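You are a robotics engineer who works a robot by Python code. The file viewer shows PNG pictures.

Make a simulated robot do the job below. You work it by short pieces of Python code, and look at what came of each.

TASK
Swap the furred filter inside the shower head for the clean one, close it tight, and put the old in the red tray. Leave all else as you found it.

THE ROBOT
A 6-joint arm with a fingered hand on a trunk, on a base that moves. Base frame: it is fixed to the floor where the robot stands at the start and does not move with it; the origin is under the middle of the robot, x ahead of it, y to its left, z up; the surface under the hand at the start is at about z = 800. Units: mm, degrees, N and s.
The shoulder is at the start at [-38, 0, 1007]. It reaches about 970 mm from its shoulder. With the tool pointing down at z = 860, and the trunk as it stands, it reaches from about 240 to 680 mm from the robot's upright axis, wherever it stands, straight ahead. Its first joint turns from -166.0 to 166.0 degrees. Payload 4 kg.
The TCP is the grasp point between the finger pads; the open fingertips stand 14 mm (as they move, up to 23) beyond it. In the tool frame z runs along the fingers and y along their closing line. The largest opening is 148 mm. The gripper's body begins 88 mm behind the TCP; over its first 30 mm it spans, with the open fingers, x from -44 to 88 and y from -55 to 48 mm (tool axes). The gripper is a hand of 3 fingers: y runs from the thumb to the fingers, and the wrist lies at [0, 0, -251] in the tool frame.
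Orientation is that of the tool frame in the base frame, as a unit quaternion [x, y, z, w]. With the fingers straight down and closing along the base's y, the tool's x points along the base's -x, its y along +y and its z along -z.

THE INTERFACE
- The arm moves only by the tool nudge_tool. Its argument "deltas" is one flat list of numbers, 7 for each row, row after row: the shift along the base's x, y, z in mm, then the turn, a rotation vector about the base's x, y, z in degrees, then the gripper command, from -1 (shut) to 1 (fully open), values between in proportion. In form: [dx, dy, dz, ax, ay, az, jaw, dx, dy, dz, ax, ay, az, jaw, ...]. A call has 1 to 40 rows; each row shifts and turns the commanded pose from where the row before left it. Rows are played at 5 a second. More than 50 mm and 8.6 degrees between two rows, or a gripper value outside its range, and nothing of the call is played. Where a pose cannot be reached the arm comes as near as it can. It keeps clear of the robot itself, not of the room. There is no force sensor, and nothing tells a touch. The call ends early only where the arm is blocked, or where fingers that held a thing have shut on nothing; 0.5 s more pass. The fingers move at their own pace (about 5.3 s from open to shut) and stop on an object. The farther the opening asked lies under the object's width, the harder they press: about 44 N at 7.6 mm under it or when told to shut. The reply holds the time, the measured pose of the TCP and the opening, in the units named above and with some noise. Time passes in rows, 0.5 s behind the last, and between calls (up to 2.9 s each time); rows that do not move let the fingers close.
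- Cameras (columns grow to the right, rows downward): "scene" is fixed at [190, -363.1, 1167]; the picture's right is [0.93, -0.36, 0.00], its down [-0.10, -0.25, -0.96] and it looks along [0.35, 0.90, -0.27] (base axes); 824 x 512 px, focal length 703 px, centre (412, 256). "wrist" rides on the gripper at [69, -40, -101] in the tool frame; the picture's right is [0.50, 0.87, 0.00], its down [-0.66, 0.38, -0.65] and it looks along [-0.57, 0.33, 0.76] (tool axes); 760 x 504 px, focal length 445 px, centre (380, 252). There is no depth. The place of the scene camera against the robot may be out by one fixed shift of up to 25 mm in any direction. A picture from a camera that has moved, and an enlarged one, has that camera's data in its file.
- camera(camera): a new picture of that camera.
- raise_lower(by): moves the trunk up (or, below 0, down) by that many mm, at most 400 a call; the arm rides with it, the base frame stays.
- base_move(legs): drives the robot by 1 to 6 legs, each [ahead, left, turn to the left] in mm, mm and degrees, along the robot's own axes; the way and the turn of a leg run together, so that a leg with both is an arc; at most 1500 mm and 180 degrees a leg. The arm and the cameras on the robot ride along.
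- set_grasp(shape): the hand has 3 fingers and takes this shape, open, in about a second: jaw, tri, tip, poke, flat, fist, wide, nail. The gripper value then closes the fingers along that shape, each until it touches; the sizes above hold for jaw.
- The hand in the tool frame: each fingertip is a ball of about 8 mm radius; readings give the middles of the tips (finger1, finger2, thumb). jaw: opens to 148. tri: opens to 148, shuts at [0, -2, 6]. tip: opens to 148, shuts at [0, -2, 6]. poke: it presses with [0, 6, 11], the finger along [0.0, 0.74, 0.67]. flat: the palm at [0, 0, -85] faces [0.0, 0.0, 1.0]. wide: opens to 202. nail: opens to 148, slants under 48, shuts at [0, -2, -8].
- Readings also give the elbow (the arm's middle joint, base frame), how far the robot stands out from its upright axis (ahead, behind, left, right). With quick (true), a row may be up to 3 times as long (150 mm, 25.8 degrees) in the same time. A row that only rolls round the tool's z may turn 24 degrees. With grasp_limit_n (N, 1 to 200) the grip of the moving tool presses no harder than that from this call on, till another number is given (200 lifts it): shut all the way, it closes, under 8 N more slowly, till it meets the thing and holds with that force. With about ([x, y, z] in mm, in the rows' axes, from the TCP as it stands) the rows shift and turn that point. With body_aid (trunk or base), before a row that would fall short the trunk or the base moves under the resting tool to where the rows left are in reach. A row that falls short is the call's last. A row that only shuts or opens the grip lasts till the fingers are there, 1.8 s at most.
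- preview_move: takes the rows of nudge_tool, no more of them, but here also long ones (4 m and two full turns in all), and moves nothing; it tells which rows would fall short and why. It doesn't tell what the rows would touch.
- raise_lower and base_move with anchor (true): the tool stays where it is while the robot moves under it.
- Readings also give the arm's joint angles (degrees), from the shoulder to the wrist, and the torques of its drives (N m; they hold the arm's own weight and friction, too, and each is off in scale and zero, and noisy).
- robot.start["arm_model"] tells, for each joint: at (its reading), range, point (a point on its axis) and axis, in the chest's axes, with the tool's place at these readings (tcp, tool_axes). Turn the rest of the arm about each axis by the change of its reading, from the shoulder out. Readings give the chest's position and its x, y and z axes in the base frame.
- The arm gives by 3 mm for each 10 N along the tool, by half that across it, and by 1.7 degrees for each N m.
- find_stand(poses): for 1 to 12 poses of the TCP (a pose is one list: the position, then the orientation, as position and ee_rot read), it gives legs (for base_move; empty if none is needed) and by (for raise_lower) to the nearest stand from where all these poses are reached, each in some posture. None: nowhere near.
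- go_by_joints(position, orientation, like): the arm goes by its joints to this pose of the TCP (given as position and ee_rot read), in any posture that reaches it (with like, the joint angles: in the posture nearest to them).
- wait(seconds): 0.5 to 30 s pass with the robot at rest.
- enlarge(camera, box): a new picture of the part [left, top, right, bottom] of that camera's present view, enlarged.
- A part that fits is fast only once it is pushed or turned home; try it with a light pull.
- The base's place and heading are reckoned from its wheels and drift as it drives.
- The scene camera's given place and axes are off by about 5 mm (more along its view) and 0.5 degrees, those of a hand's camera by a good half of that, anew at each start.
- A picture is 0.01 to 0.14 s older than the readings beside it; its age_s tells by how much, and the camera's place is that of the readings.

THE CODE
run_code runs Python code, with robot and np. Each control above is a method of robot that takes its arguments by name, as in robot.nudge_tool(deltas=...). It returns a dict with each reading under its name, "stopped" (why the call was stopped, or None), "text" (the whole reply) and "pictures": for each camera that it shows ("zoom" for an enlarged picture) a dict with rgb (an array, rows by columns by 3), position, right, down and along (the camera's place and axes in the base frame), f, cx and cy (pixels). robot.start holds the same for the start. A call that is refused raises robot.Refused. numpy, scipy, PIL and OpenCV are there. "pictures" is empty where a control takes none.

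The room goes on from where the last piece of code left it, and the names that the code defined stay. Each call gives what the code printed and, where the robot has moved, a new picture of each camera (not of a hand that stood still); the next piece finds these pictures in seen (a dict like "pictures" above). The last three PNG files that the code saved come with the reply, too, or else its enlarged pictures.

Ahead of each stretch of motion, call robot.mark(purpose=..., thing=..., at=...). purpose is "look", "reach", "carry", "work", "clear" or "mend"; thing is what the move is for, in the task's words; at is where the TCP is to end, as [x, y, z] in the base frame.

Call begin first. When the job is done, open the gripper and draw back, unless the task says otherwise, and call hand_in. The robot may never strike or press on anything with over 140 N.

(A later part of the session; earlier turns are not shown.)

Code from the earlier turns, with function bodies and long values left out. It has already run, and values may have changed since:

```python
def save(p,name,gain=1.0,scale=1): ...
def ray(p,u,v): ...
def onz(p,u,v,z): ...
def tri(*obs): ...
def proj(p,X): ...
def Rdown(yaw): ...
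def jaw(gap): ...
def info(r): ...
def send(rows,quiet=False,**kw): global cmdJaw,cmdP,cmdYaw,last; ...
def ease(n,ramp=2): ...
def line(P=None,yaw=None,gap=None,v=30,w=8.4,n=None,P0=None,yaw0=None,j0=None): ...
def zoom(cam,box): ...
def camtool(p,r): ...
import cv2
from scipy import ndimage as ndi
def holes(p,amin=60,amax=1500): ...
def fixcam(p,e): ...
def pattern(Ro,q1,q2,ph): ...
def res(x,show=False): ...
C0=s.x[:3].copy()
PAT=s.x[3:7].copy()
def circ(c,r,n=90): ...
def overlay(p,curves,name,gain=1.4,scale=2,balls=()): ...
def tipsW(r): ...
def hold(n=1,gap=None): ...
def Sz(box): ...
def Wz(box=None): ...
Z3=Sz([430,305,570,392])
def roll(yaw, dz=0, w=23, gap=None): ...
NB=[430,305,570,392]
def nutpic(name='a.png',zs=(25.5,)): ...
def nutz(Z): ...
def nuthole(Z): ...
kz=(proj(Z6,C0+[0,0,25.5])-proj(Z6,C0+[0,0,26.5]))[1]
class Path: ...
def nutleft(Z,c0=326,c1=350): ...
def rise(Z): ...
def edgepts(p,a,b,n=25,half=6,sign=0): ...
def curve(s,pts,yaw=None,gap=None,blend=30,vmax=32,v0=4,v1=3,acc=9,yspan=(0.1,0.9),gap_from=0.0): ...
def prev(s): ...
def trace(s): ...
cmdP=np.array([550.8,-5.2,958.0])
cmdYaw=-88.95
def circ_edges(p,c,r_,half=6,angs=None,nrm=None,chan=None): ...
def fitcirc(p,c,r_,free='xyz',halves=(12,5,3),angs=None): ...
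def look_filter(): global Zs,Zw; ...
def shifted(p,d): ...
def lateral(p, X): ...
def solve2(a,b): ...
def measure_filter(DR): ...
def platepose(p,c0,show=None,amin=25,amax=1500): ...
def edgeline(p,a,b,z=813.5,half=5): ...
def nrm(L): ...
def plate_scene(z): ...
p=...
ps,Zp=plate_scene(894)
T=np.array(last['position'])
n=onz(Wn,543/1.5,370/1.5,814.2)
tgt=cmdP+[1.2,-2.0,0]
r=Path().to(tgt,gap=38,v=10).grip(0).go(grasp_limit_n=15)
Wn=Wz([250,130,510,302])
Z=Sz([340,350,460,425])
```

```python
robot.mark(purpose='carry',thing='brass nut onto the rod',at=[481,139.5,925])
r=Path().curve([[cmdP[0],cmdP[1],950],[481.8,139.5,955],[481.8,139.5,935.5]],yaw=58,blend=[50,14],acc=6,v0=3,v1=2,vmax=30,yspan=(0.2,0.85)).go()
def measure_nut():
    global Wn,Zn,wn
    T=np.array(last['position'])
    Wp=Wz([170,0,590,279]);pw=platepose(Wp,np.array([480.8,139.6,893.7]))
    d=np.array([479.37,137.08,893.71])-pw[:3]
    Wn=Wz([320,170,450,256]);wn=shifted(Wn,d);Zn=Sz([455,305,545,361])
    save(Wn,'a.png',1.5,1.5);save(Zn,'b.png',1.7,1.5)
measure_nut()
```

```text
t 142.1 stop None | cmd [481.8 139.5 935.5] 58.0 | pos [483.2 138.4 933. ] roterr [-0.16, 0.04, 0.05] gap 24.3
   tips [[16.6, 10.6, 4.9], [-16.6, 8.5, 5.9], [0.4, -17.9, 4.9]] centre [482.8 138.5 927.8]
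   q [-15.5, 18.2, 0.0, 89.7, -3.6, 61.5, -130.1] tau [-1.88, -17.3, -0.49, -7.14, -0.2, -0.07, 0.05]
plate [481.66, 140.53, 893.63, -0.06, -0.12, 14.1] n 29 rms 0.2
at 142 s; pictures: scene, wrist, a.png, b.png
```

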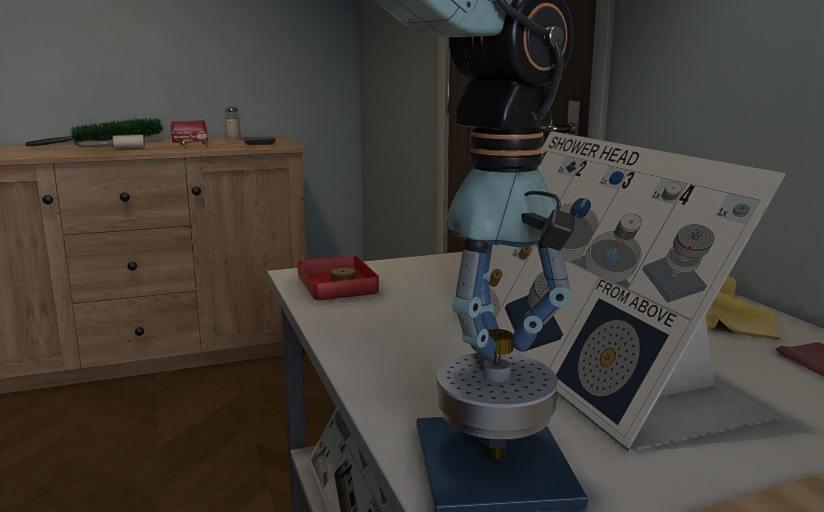

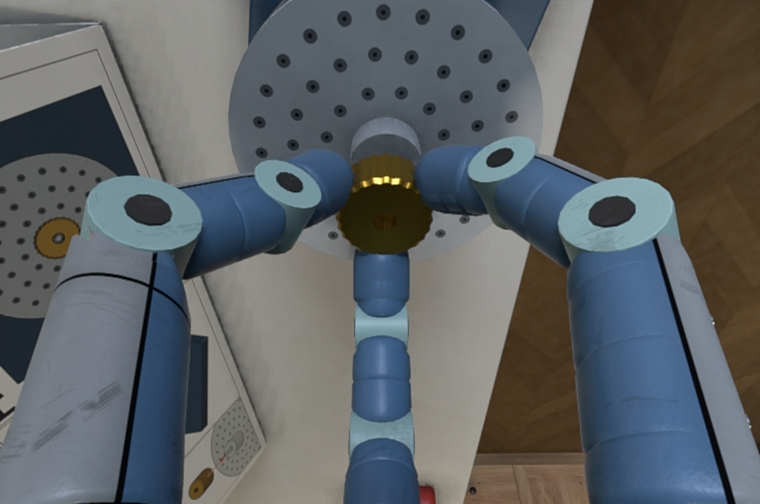

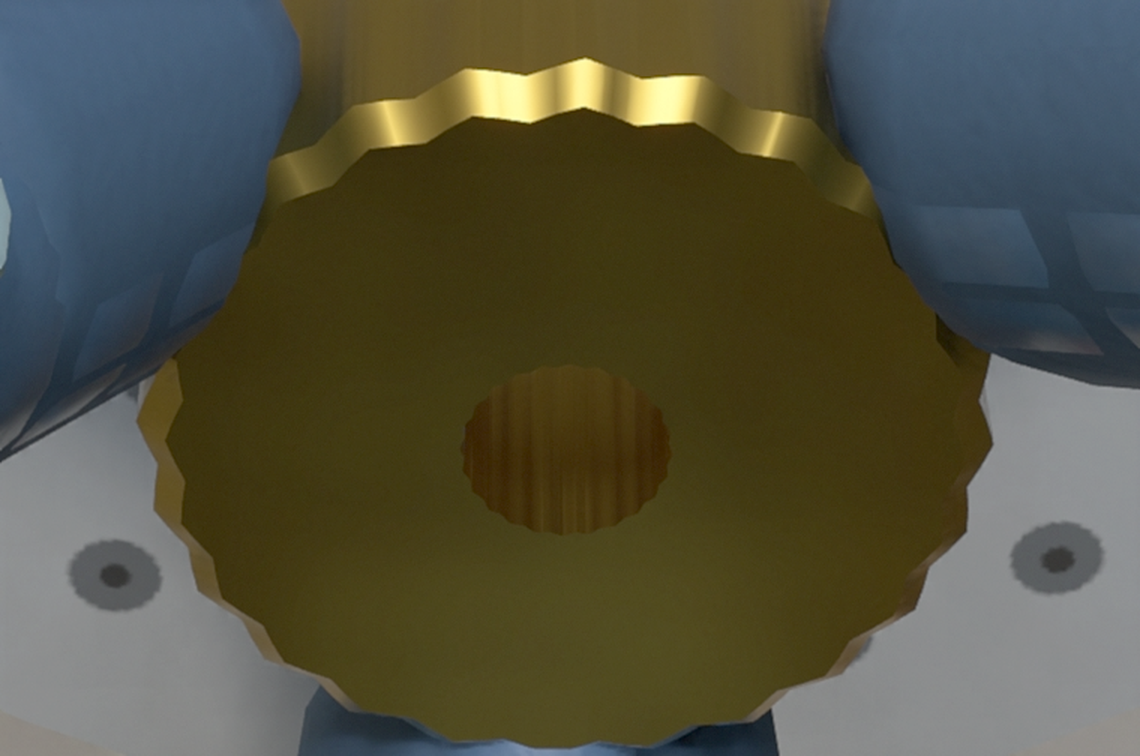

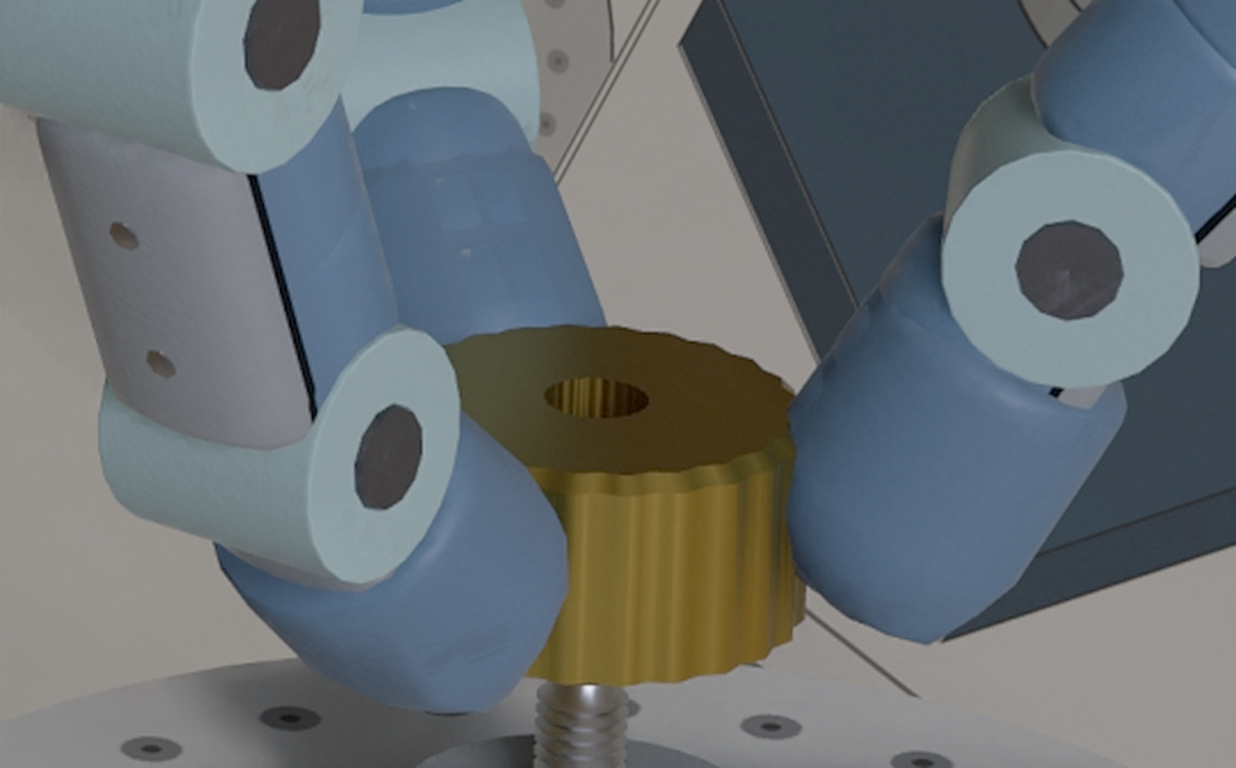

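```python
def nut_tri(uvw=(566/1.5,450/1.5),uvs=None):
    zg=last['position'][2]
    cw=fitcirc(wn,onz(wn,*uvw,zg),3.25,'xyr',halves=(10,5,3))
    if uvs is None: g=cw[0]
    else: g=onz(Zn,*uvs,zg)
    cs_=fitcirc(Zn,g,3.25,'xy',halves=(8,4,3))
    X,e=tri((wn,*proj(wn,cw[0])),(Zn,*proj(Zn,cs_[0])))
    print(cw,cs_,'-> nut top',np.round(X-[C0[0],C0[1],0],2).tolist(),e)
    overlay(Zn,[circ(X,3.25,24),circ(X,12.8),circ(X-[0,0,13.8],13.7),np.linspace(C0+[0,0,10],C0+[0,0,45],18)],'b.png',scale=1.3,gain=1.7)
    overlay(wn,[circ(X,3.25,24),circ(X,12.8),circ(X-[0,0,13.8],13.7)],'a.png',scale=1,gain=1.5)
    return X
X=nut_tri(uvs=(597/1.5,398/1.5))
```

```text
(array([480.1, 138.6, 933. ]), 3.39, 0.034) (array([480.7, 139. , 933. ]), 3.25, 0.148) -> nut top [0.49, 0.47, 933.46] [0.1, 0.1]
at 142 s; pictures: b.png, a.png
```

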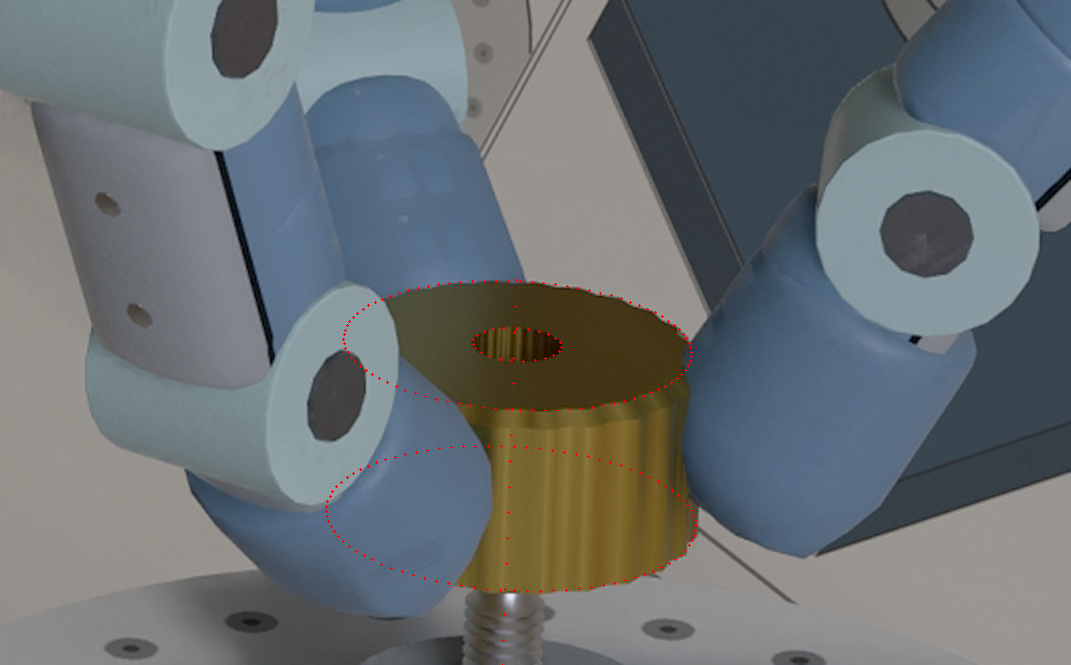

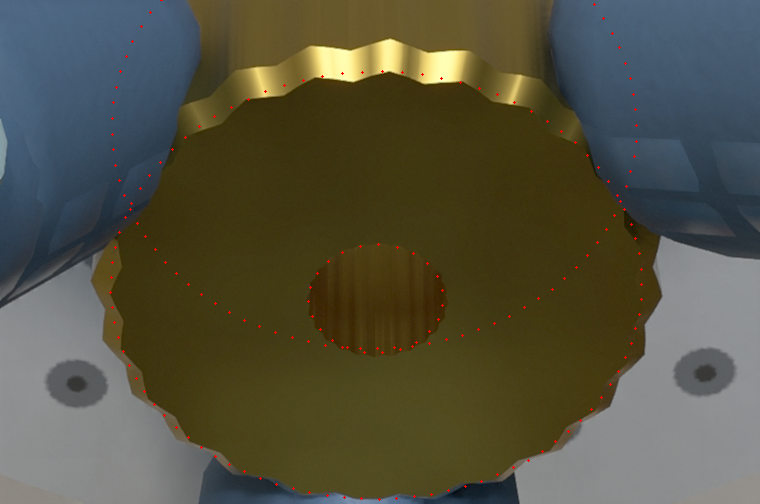

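```python
r=Path().add([[-.4,-.3,-2,0,0,0,-1],[0,0,-2,0,0,0,-1],[0,0,-1.5,0,0,0,-1],[0,0,-1.5,0,0,0,-1],[0,0,-1.5,0,0,0,-1]]).go()
measure_nut();X=nut_tri()
```

```text
t 143.4 stop None | cmd [481.4 139.2 927. ] 58.0 | pos [480.7 138.5 925.6] roterr [-0.26, -0.01, -0.0] gap 24.3
   tips [[16.6, 10.6, 4.9], [-16.6, 8.5, 5.9], [0.4, -17.9, 4.9]] centre [480.3 138.6 920.4]
   q [-15.4, 18.4, 0.0, 90.7, -3.6, 60.3, -130.1] tau [-1.43, -17.08, -0.61, -6.99, -0.09, 0.12, -0.03]
plate [480.9, 139.53, 892.96, -0.04, 0.05, 14.06] n 27 rms 1.44
(array([478.9, 137.7, 925.6]), 3.38, 0.034) (array([479.4, 138.2, 925.6]), 3.25, 0.131) -> nut top [-0.74, -0.33, 926.02] [0.0, 0.0]
at 143 s; pictures: scene, wrist, b.png, a.png
```

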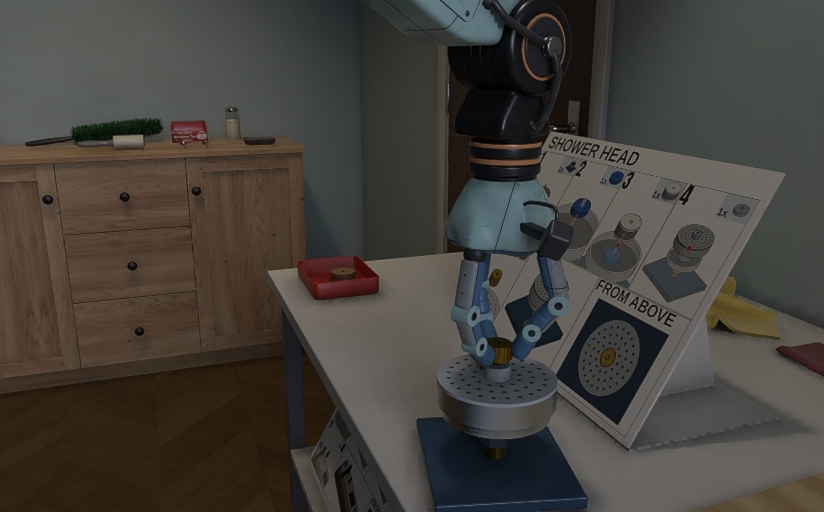

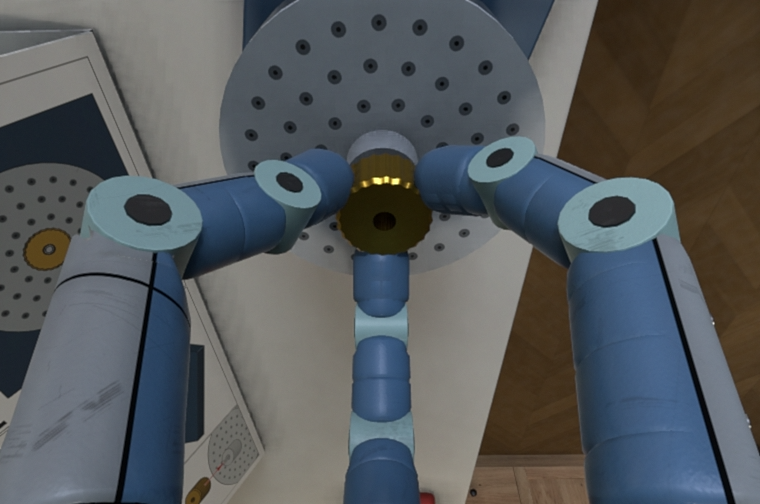

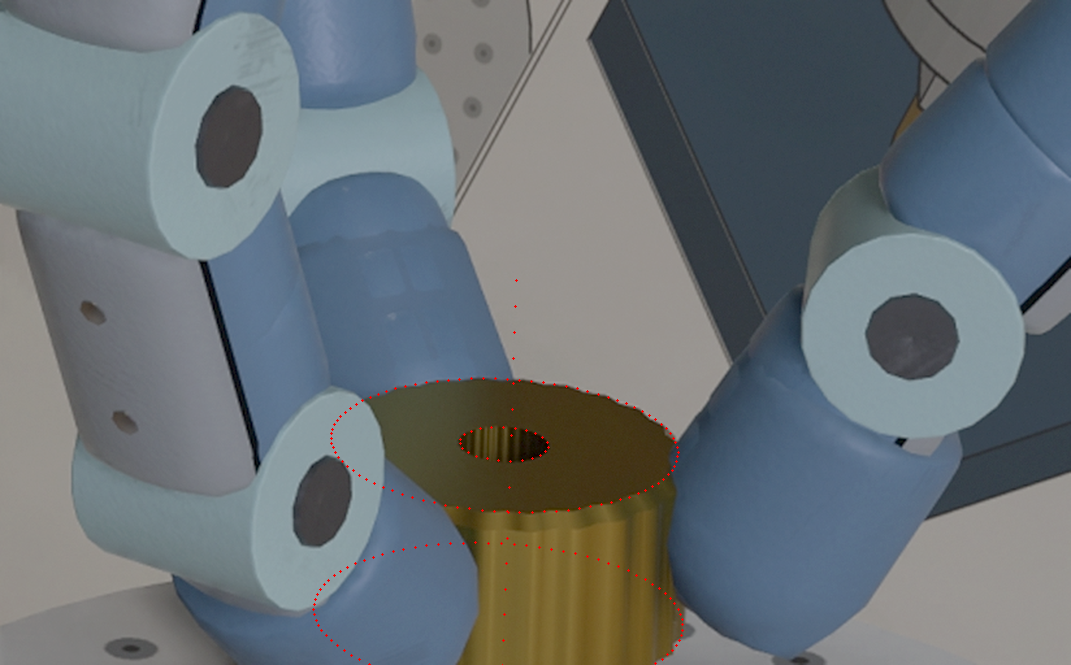

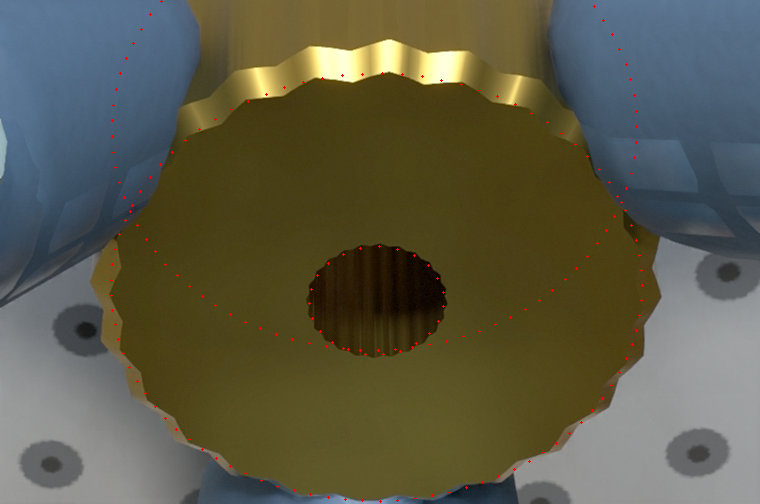

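```python
robot.mark(purpose='work',thing='brass nut (seat on the thread)',at=[481,139.5,923])
r=Path().to(cmdP+[0.4,0.2,-4.2],yaw=96).go()
Z=nutpic();print('rise',rise(Z).tolist())
W=Wz([250,130,510,302]);save(W,'b.png',1.5)
```

```text
t 145.3 stop None | cmd [481.8 139.4 922.8] 96.0 | pos [480.9 138.6 922. ] roterr [-0.14, -0.33, -0.49] gap 24.2
   tips [[13.9, 12.5, 4.6], [-17.6, 4.9, 4.9], [0.4, -17.9, 4.9]] centre [481.  139.7 917.2]
   q [-15.4, 18.6, 0.0, 91.0, -3.6, 59.5, -167.7] tau [-1.7, -15.54, -0.59, -5.9, -0.37, 0.19, -0.23]
rise [3.25, 17.66]
at 145 s; pictures: scene, wrist, a.png, b.png
```

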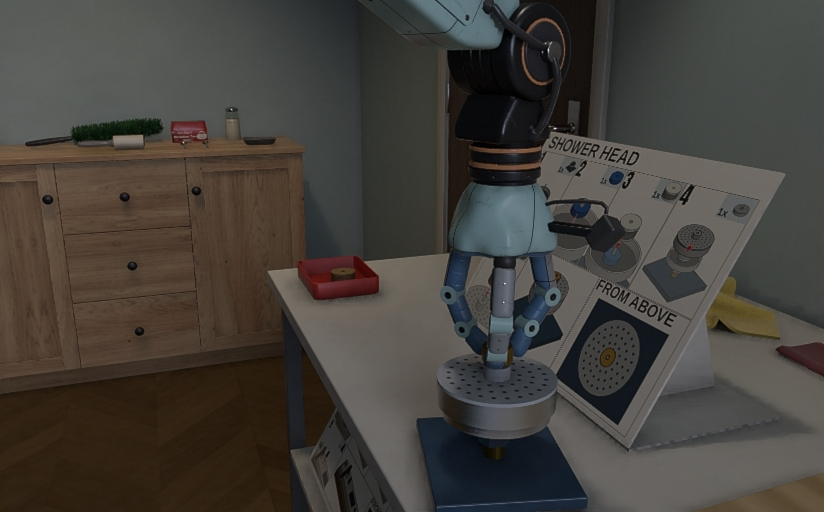

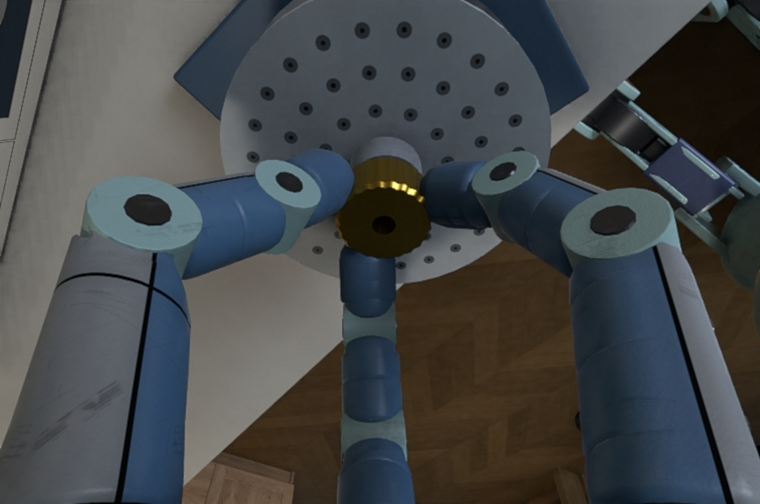

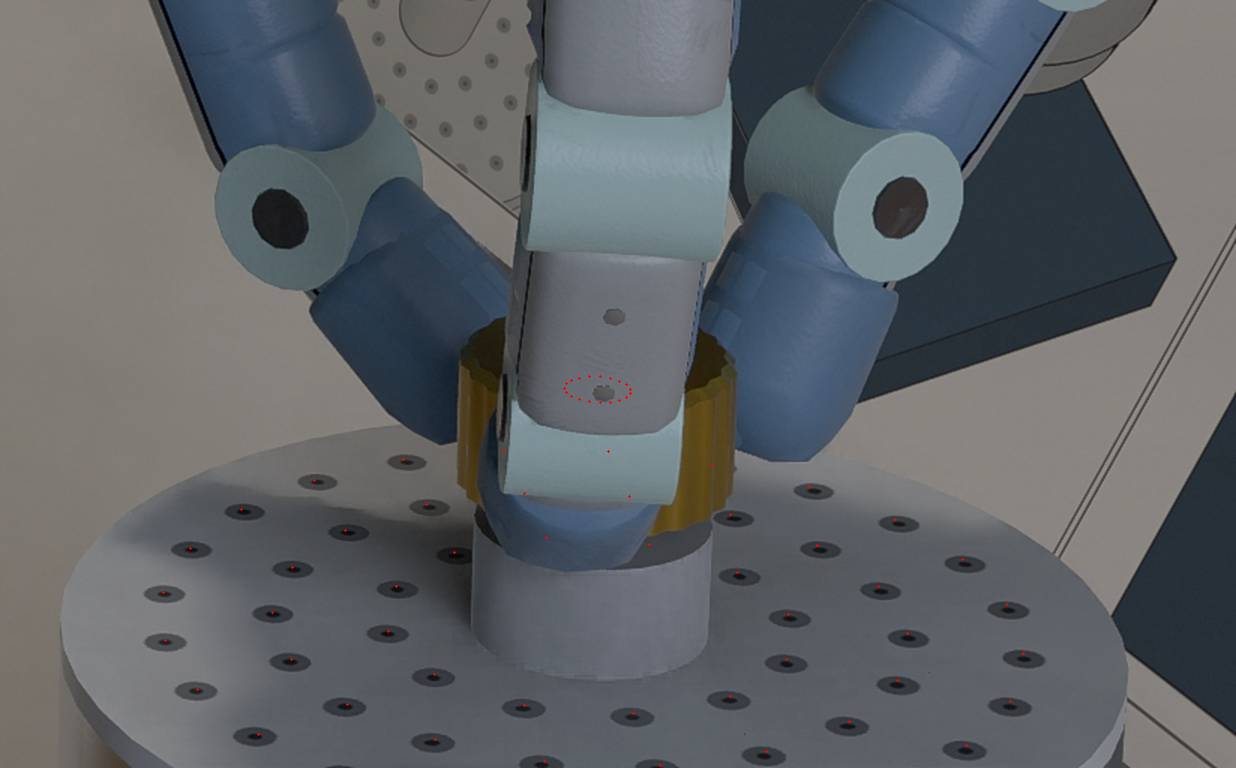

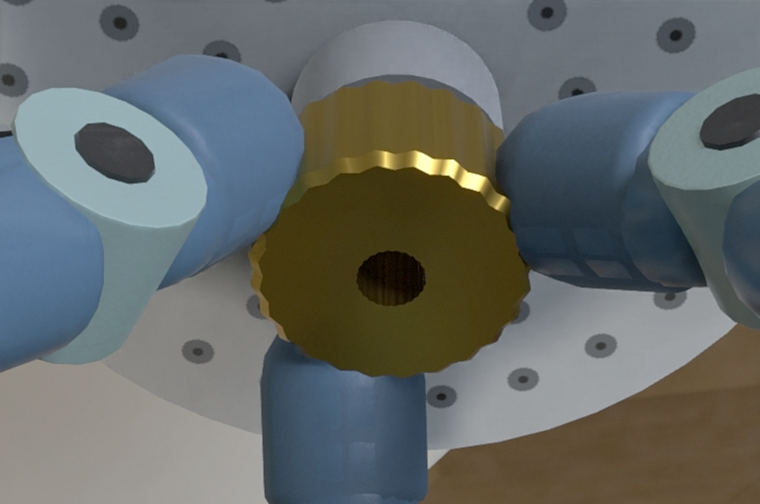

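```python
robot.mark(purpose='work',thing='brass nut (screw on)',at=[481,139.5,922])
r=Path().roll(-236,-0.7).go()
Z=nutpic();print('rise',rise(Z).tolist(),np.round((np.array(nuthole(Z3))-nuthole(Z))/kz,2).tolist())
W=Wz([250,130,510,302]);save(W,'b.png',1.5)
```

```text
t 148.9 stop None | cmd [481.8 139.4 922.1] -236.0 | pos [482.1 140.  921. ] roterr [0.05, 0.1, -0.21] gap 23.9
   tips [[15.7, 9.3, 4.5], [-17.4, 8.0, 4.4], [0.4, -17.9, 4.9]] centre [482.  140.5 916.4]
   q [-15.3, 18.6, 0.0, 91.0, -3.3, 59.6, 164.0] tau [-1.18, -16.69, -0.73, -6.2, -0.41, 0.83, 0.03]
rise [3.04, 3.0] [3.02, 2.94]
at 149 s; pictures: scene, wrist, a.png, b.png
```

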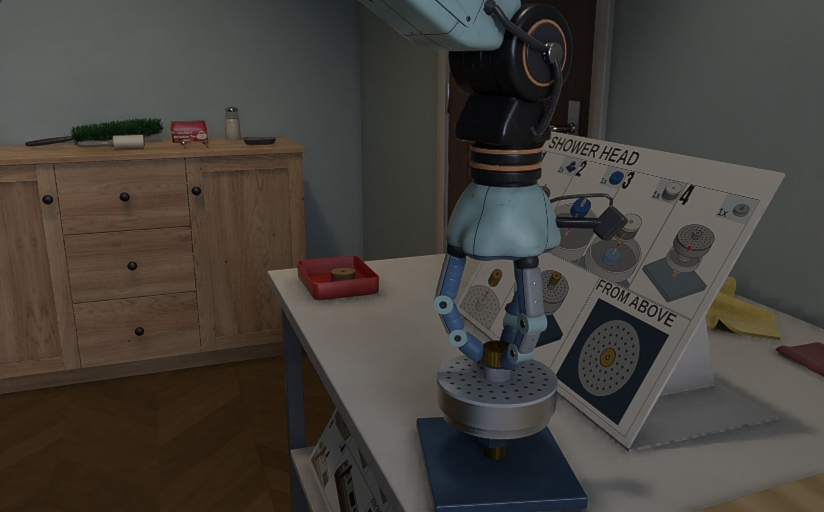

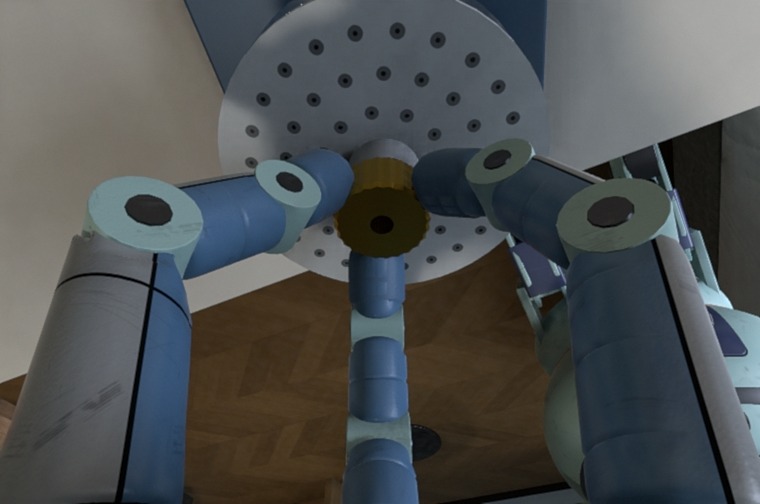

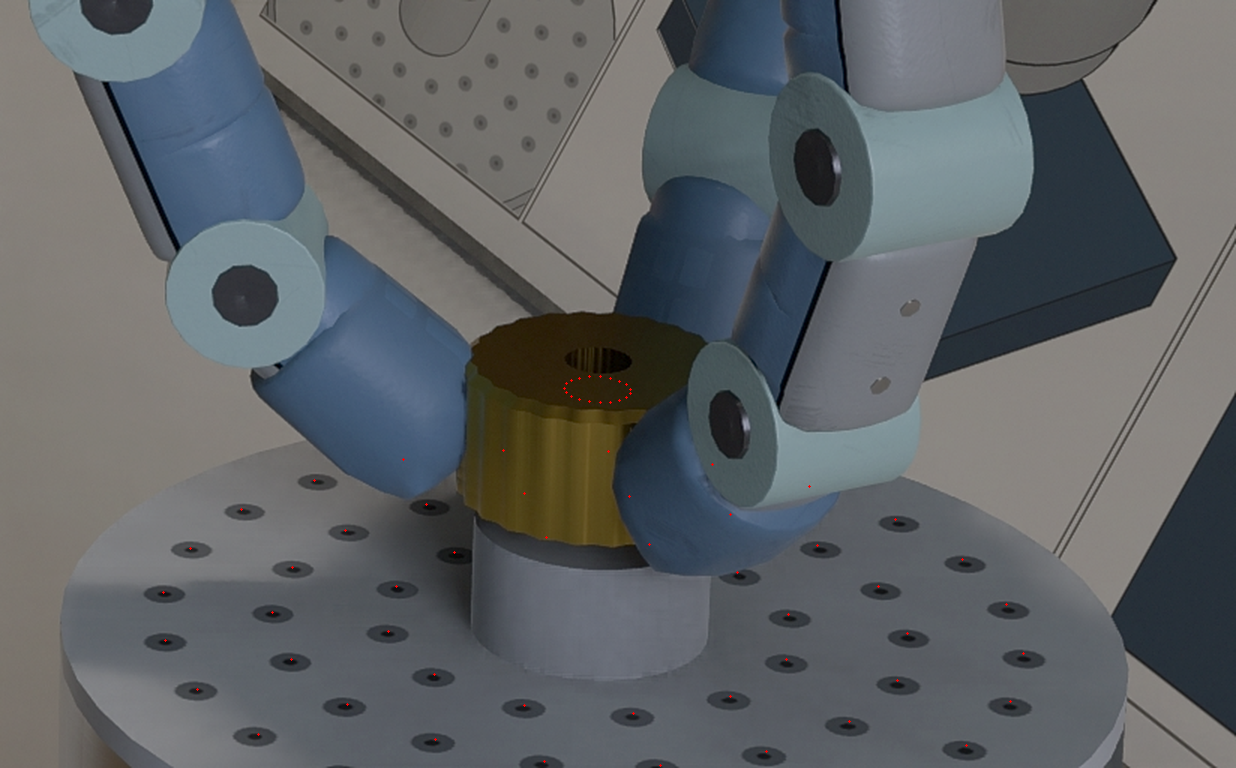

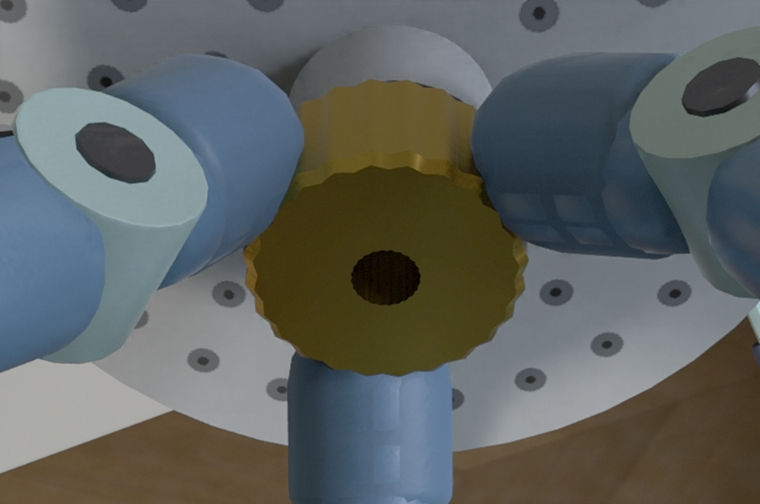

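```python
def rise2(Z): return np.round((np.array(nuthole(Z3))-nuthole(Z))/kz,2)
cur=3.0
for i in range(3):
    robot.mark(purpose='work',thing='brass nut (wind back for next screwing stroke)',at=cmdP.tolist())
    r=Path().grip(38).roll(96,0.2).go(quiet=True)
    assert not r['stopped'] and r['finger_gap']>33
    print('after wind back',r['position'])
    robot.mark(purpose='work',thing='brass nut (screw on)',at=(cmdP+[0,0,-1]).tolist())
    r=Path().grip(0).roll(-238,-1.0).go(grasp_limit_n=20)
    Z=nutpic();h=rise2(Z);print('rise',h.tolist(),'expected',cur-.93)
    ok=abs(h[0]-cur+.93)<0.22;cur=h[0]
    if not ok or r['stopped']: break
W=Wz([250,130,510,302]);save(W,'b.png',1.5)
```

```text
after wind back [481.8, 139.5, 919.8]
t 158.6 stop None | cmd [481.8 139.4 921.3] -238.0 | pos [481.3 139.2 919.2] roterr [0.04, -0.16, -0.15] gap 24.2
   tips [[16.0, 9.4, 5.1], [-15.9, 8.6, 5.3], [0.0, -18.1, 4.7]] centre [481.4 139.2 914.2]
   q [-15.4, 18.7, 0.0, 91.2, -3.4, 59.3, 166.0] tau [-2.8, -19.78, -0.5, -8.04, 0.14, 0.26, 0.04]
rise [2.09, 2.0] expected 2.07
after wind back [481.4, 139.3, 919.5]
t 168.4 stop None | cmd [481.8 139.4 920.5] -238.0 | pos [479.7 138.4 918.6] roterr [0.1, -0.06, 0.1] gap 25.3
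   tips [[15.9, 9.0, 5.0], [-16.4, 8.5, 5.3], [0.3, -18.4, 4.7]] centre [479.9 138.6 913.6]
   q [-15.3, 18.8, 0.0, 91.4, -3.4, 59.0, 165.8] tau [-1.21, -17.2, -0.49, -7.36, -0.21, -0.02, -0.02]
rise [1.22, 1.04] expected 1.1599999999999997
after wind back [480.0, 138.9, 918.6]
t 177.5 stop None | cmd [481.8 139.4 919.7] -238.0 | pos [480.9 139.1 917.5] roterr [0.26, -0.01, 0.1] gap 23.0
   tips [[15.8, 9.4, 4.4], [-16.0, 9.4, 5.2], [0.2, -18.5, 5.4]] centre [480.8 139.1 912.5]
   q [-15.2, 18.8, 0.0, 91.5, -3.3, 58.7, 165.7] tau [0.22, -18.37, -0.64, -8.49, -0.74, -0.05, -0.03]
rise [0.35, 0.38] expected 0.2899999999999999
at 177 s; pictures: scene, wrist, a.png, b.png
```

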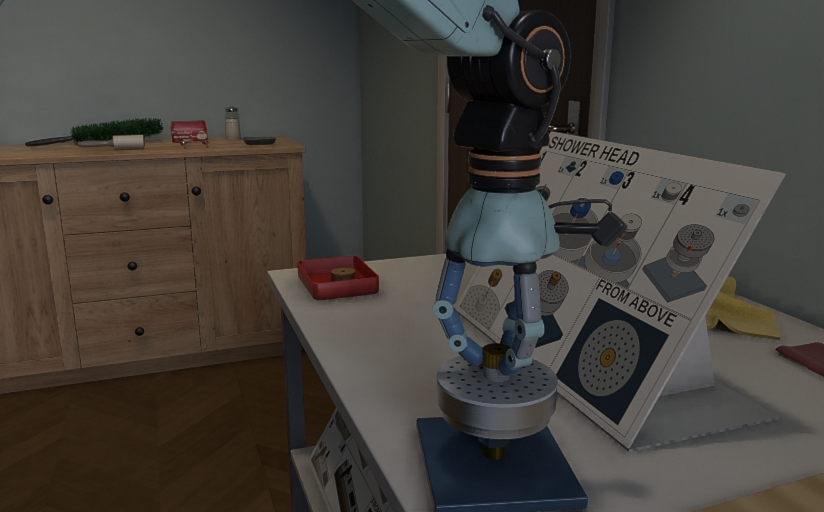

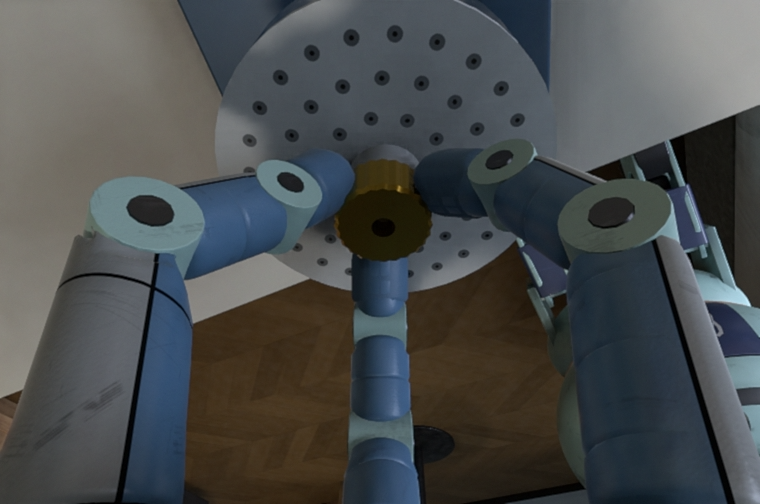

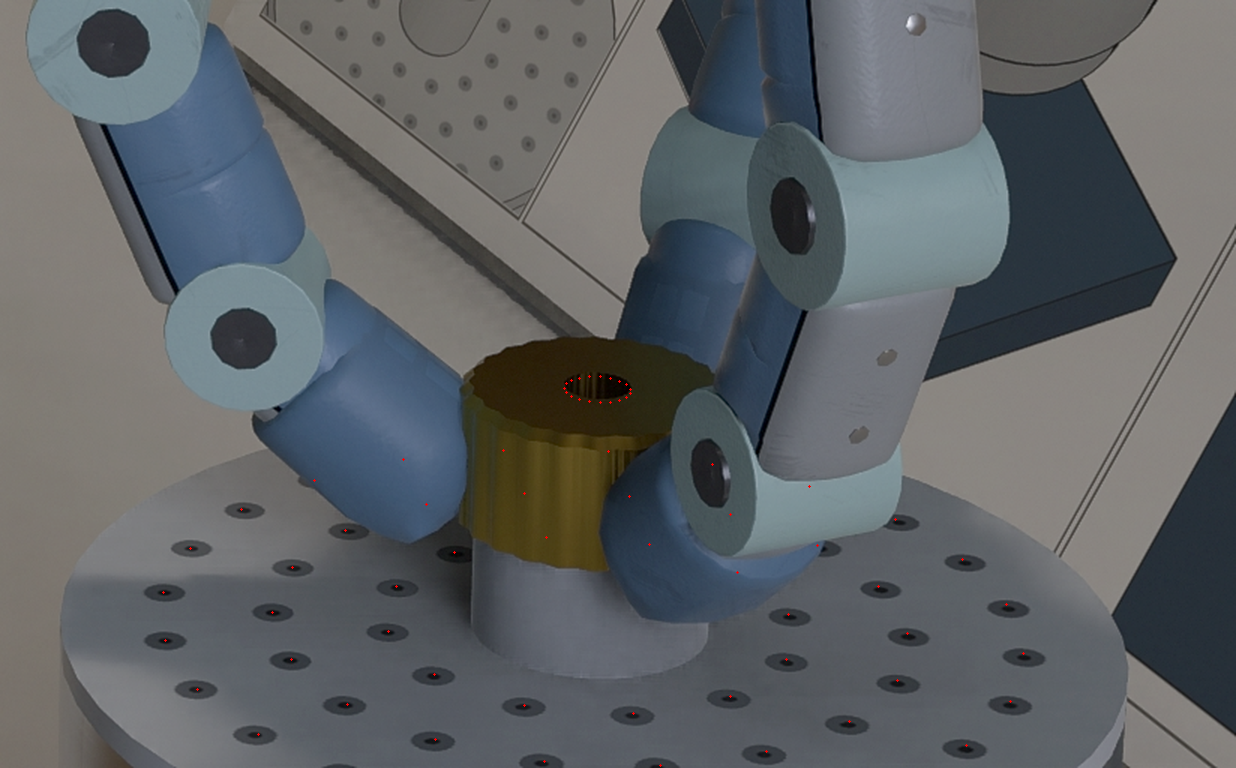

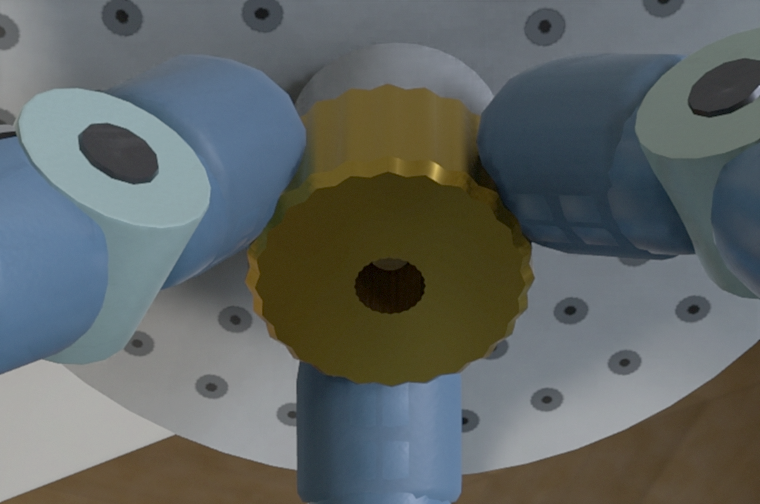

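```python
def knurl(Wn,N=None):
    T=np.array(last['position']);z=919.4
    a=cv2.GaussianBlur(Wn['rgb'].astype(np.float32),(0,0),.8)
    c=fitcirc(Wn,onz(Wn,*((np.array([383.5,227.])-[320,184])*760/130),z),3.35,'xy',halves=(16,8,4))[0]
    ang=np.radians(30+cmdYaw+np.arange(-75,75,.5));rr=np.arange(11,16,.02)
    P=c+rr[None,:,None]*np.c_[np.cos(ang),np.sin(ang),0*ang][:,None,:];uv=proj(Wn,P.reshape(-1,3))
    q=(a[...,0]-a[...,2])/(a[...,0]+a[...,2]+1);v=ndi.map_coordinates(q,[uv[:,1]-.5,uv[:,0]-.5],order=1,mode='nearest').reshape(len(ang),-1)
    R_=rr[0]+.02*(v>0.17).sum(1);R_=R_-np.polyval(np.polyfit(ang-ang.mean(),R_,4),ang-ang.mean());w_=np.hanning(len(ang))
    if N is None: return {n:round(abs((R_*w_*np.exp(1j*n*ang)).sum()),1) for n in range(18,29)}
    return np.degrees(np.angle((R_*w_*np.exp(1j*N*ang)).sum()))/N
KB=[320,184,450,270]
k=knurl(Wz(KB));print(k);NK=max(k,key=k.get);print(NK,knurl(Wz(KB),NK))
def stand_corner():
    Z=Sz([400,400,600,512]);e=edgepts(Z,(200,483),(720,455),n=10,half=8);return Z
robot.mark(purpose='work',thing='brass nut (wind back for the tightening stroke)',at=cmdP.tolist())
r=Path().grip(38).roll(-30,0).go()
assert r['finger_gap']>33
print('phase',knurl(Wz(KB),NK))
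robot.mark(purpose='work',thing='brass nut (tighten)',at=cmdP.tolist())
r=Path().grip(0).roll(-110,-0.3,w=20).go(grasp_limit_n=40)
print('phase',knurl(Wz(KB),NK))
Z=nutpic();print(rise2(Z).tolist())
W=Wz([250,130,510,302]);save(W,'b.png',1.5)
```

```text
{18: np.float64(2.3), 19: np.float64(0.5), 20: np.float64(4.3), 21: np.float64(9.6), 22: np.float64(13.8), 23: np.float64(15.1), 24: np.float64(13.1), 25: np.float64(9.2), 26: np.float64(5.3), 27: np.float64(2.9), 28: np.float64(2.0)}
23 -3.7701474048717296
t 180.8 stop None | cmd [481.8 139.4 919.7] -30.0 | pos [480.9 138.8 916.3] roterr [-0.11, 0.03, 0.34] gap 38.5
   tips [[23.6, 12.6, 4.8], [-24.5, 12.9, 6.0], [0.7, -26.8, 6.2]] centre [480.7 138.4 910.6]
   q [-15.4, 19.0, 0.0, 91.1, -3.5, 59.3, -42.4] tau [-1.48, -17.18, -0.51, -6.94, -0.04, -0.03, 0.01]
phase 2.5618075079792377
t 183.2 stop None | cmd [481.8 139.4 919.4] -110.0 | pos [480.  138.3 915.8] roterr [0.28, 0.2, 0.21] gap 23.1
   tips [[15.6, 9.2, 5.1], [-15.0, 8.8, 5.3], [0.5, -16.8, 4.9]] centre [480.5 138.5 910.7]
   q [-15.1, 19.0, 0.0, 91.3, -3.0, 59.1, 37.3] tau [-1.71, -18.97, -0.45, -9.22, 0.18, -0.99, 0.0]
phase 4.5903113506132796
[0.11, 0.22]
at 183 s; pictures: scene, wrist, a.png, b.png
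```

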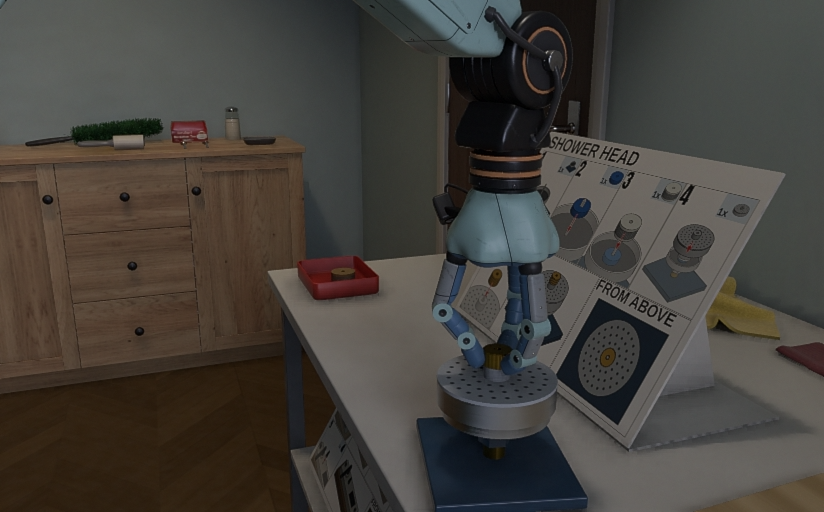

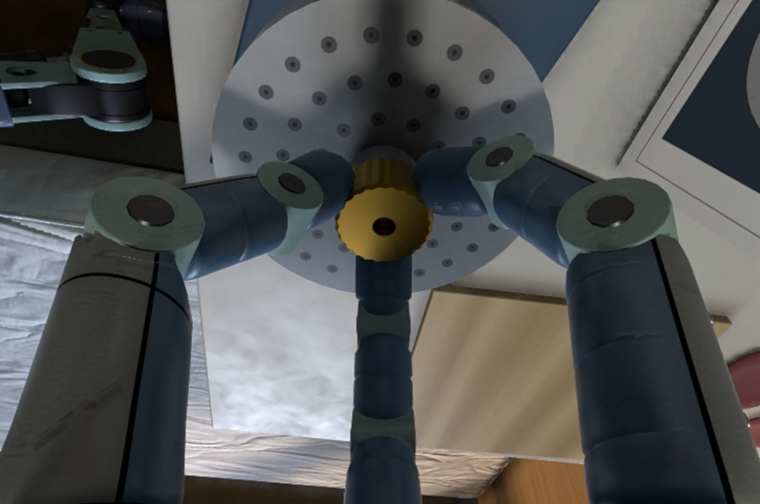

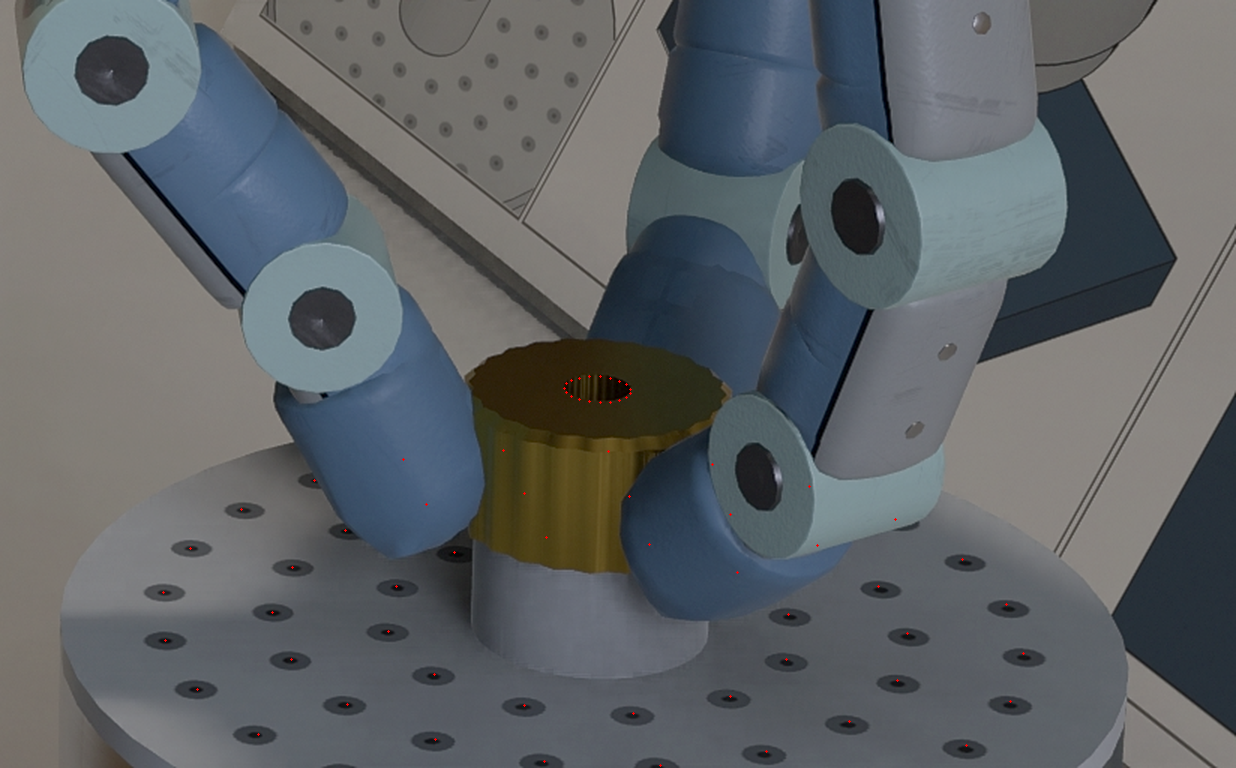

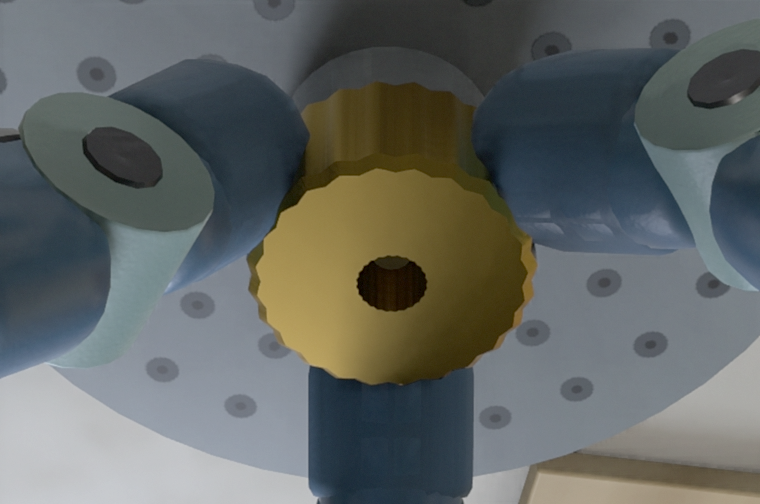

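```python
def stand_angle():
    Z=Sz([400,400,600,512]);c,u,sd_=edgeline(Z,(72,200),(128,450),z=800,half=6);return round(float(np.degrees(np.arctan(u[1]/u[0]))),2),np.round(c,1).tolist()
def status():
    Wk=Wz(KB);print('   phase24 %.1f phase22 %.1f'%(knurl(Wk,24),knurl(Wk,22)),'rise',rise2(Sz(NB)).tolist(),'stand',stand_angle())
status();sa0=stand_angle()[0]
for i,a in enumerate((16,12,10,10,10)):
    r=Path().add([[0,0,0,0,0,-a/2,-1]]*2).go();status()
    if abs(r['joint torques'][6])>0.3 or r['stopped'] or abs(stand_angle()[0]-sa0)>1: break
Z=nutpic();W=Wz([250,130,510,302]);save(W,'b.png',1.5)
```

```text
phase24 1.1 phase22 -8.0 rise [0.11, 0.22] stand (74.06, [421.2, 164.6])
t 183.9 stop None | cmd [481.8 139.4 919.4] -126.0 | pos [479.8 138.5 915.7] roterr [0.1, 0.31, 0.0] gap 23.1
   tips [[15.5, 9.3, 3.5], [-15.0, 8.8, 5.3], [0.5, -16.8, 4.9]] centre [480.3 138.5 911.1]
   q [-15.2, 19.0, 0.0, 91.3, -3.2, 59.2, 53.5] tau [-1.66, -18.9, -0.74, -8.45, -0.23, -0.78, 0.0]
   phase24 0.2 phase22 -7.4 rise [0.11, 9.13] stand (74.06, [421.2, 164.6])
t 184.8 stop None | cmd [481.8 139.4 919.4] -138.0 | pos [479.8 138.6 915.7] roterr [-0.15, 0.07, -0.06] gap 23.1
   tips [[15.9, 9.5, 5.2], [-15.0, 8.8, 5.3], [0.5, -16.8, 4.9]] centre [480.5 138.5 910.6]
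   q [-15.3, 19.0, 0.0, 91.4, -3.3, 59.0, 65.7] tau [-1.24, -18.9, -0.62, -8.55, -0.4, -0.68, 0.05]
   phase24 3.3 phase22 -2.9 rise [0.13, 22.15] stand (74.06, [421.2, 164.6])
t 185.6 stop None | cmd [481.8 139.4 919.4] -148.0 | pos [480.3 140.3 915.7] roterr [0.03, -0.11, 0.05] gap 23.0
   tips [[16.4, 9.3, 4.3], [-15.6, 8.0, 5.0], [0.5, -16.8, 4.9]] centre [480.8 140.4 911. ]
   q [-15.3, 19.0, 0.0, 91.5, -3.4, 58.8, 75.8] tau [-0.49, -17.32, -0.56, -8.38, -0.38, -0.64, 0.03]
Traceback (most recent call last):
  File "code51", line 7, in <module>
    r=Path().add([[0,0,0,0,0,-a/2,-1]]*2).go();status()
                                               ~~~~~~^^
  File "code51", line 4, in status
    Wk=Wz(KB);print('   phase24 %.1f phase22 %.1f'%(knurl(Wk,24),knurl(Wk,22)),'rise',rise2(Sz(NB)).tolist(),'stand',stand_angle())
                                                                                      ~~~~~^^^^^^^^
  File "code49", line 1, in rise2
    def rise2(Z): return np.round((np.array(nuthole(Z3))-nuthole(Z))/kz,2)
                                                         ~~~~~~~^^^
  File "code13", line 8, in nuthole
    lab,n=ndi.label(m);k=np.bincount(lab[int(v)-30:int(v)+60,u-40:u+40].ravel())[1:].argmax()+1;mm=lab==k
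                         ~~~~~~~~~~~~~~~~~~~~~~~~~~~~~~~~~~~~~~~~~~~~~~~~~~~~~~~~~~~~~~~~~~^^
ValueError: attempt to get argmax of an empty sequence
at 186 s; pictures: scene, wrist, 237_zoom.png, 239_zoom.png, 240_zoom.png
```

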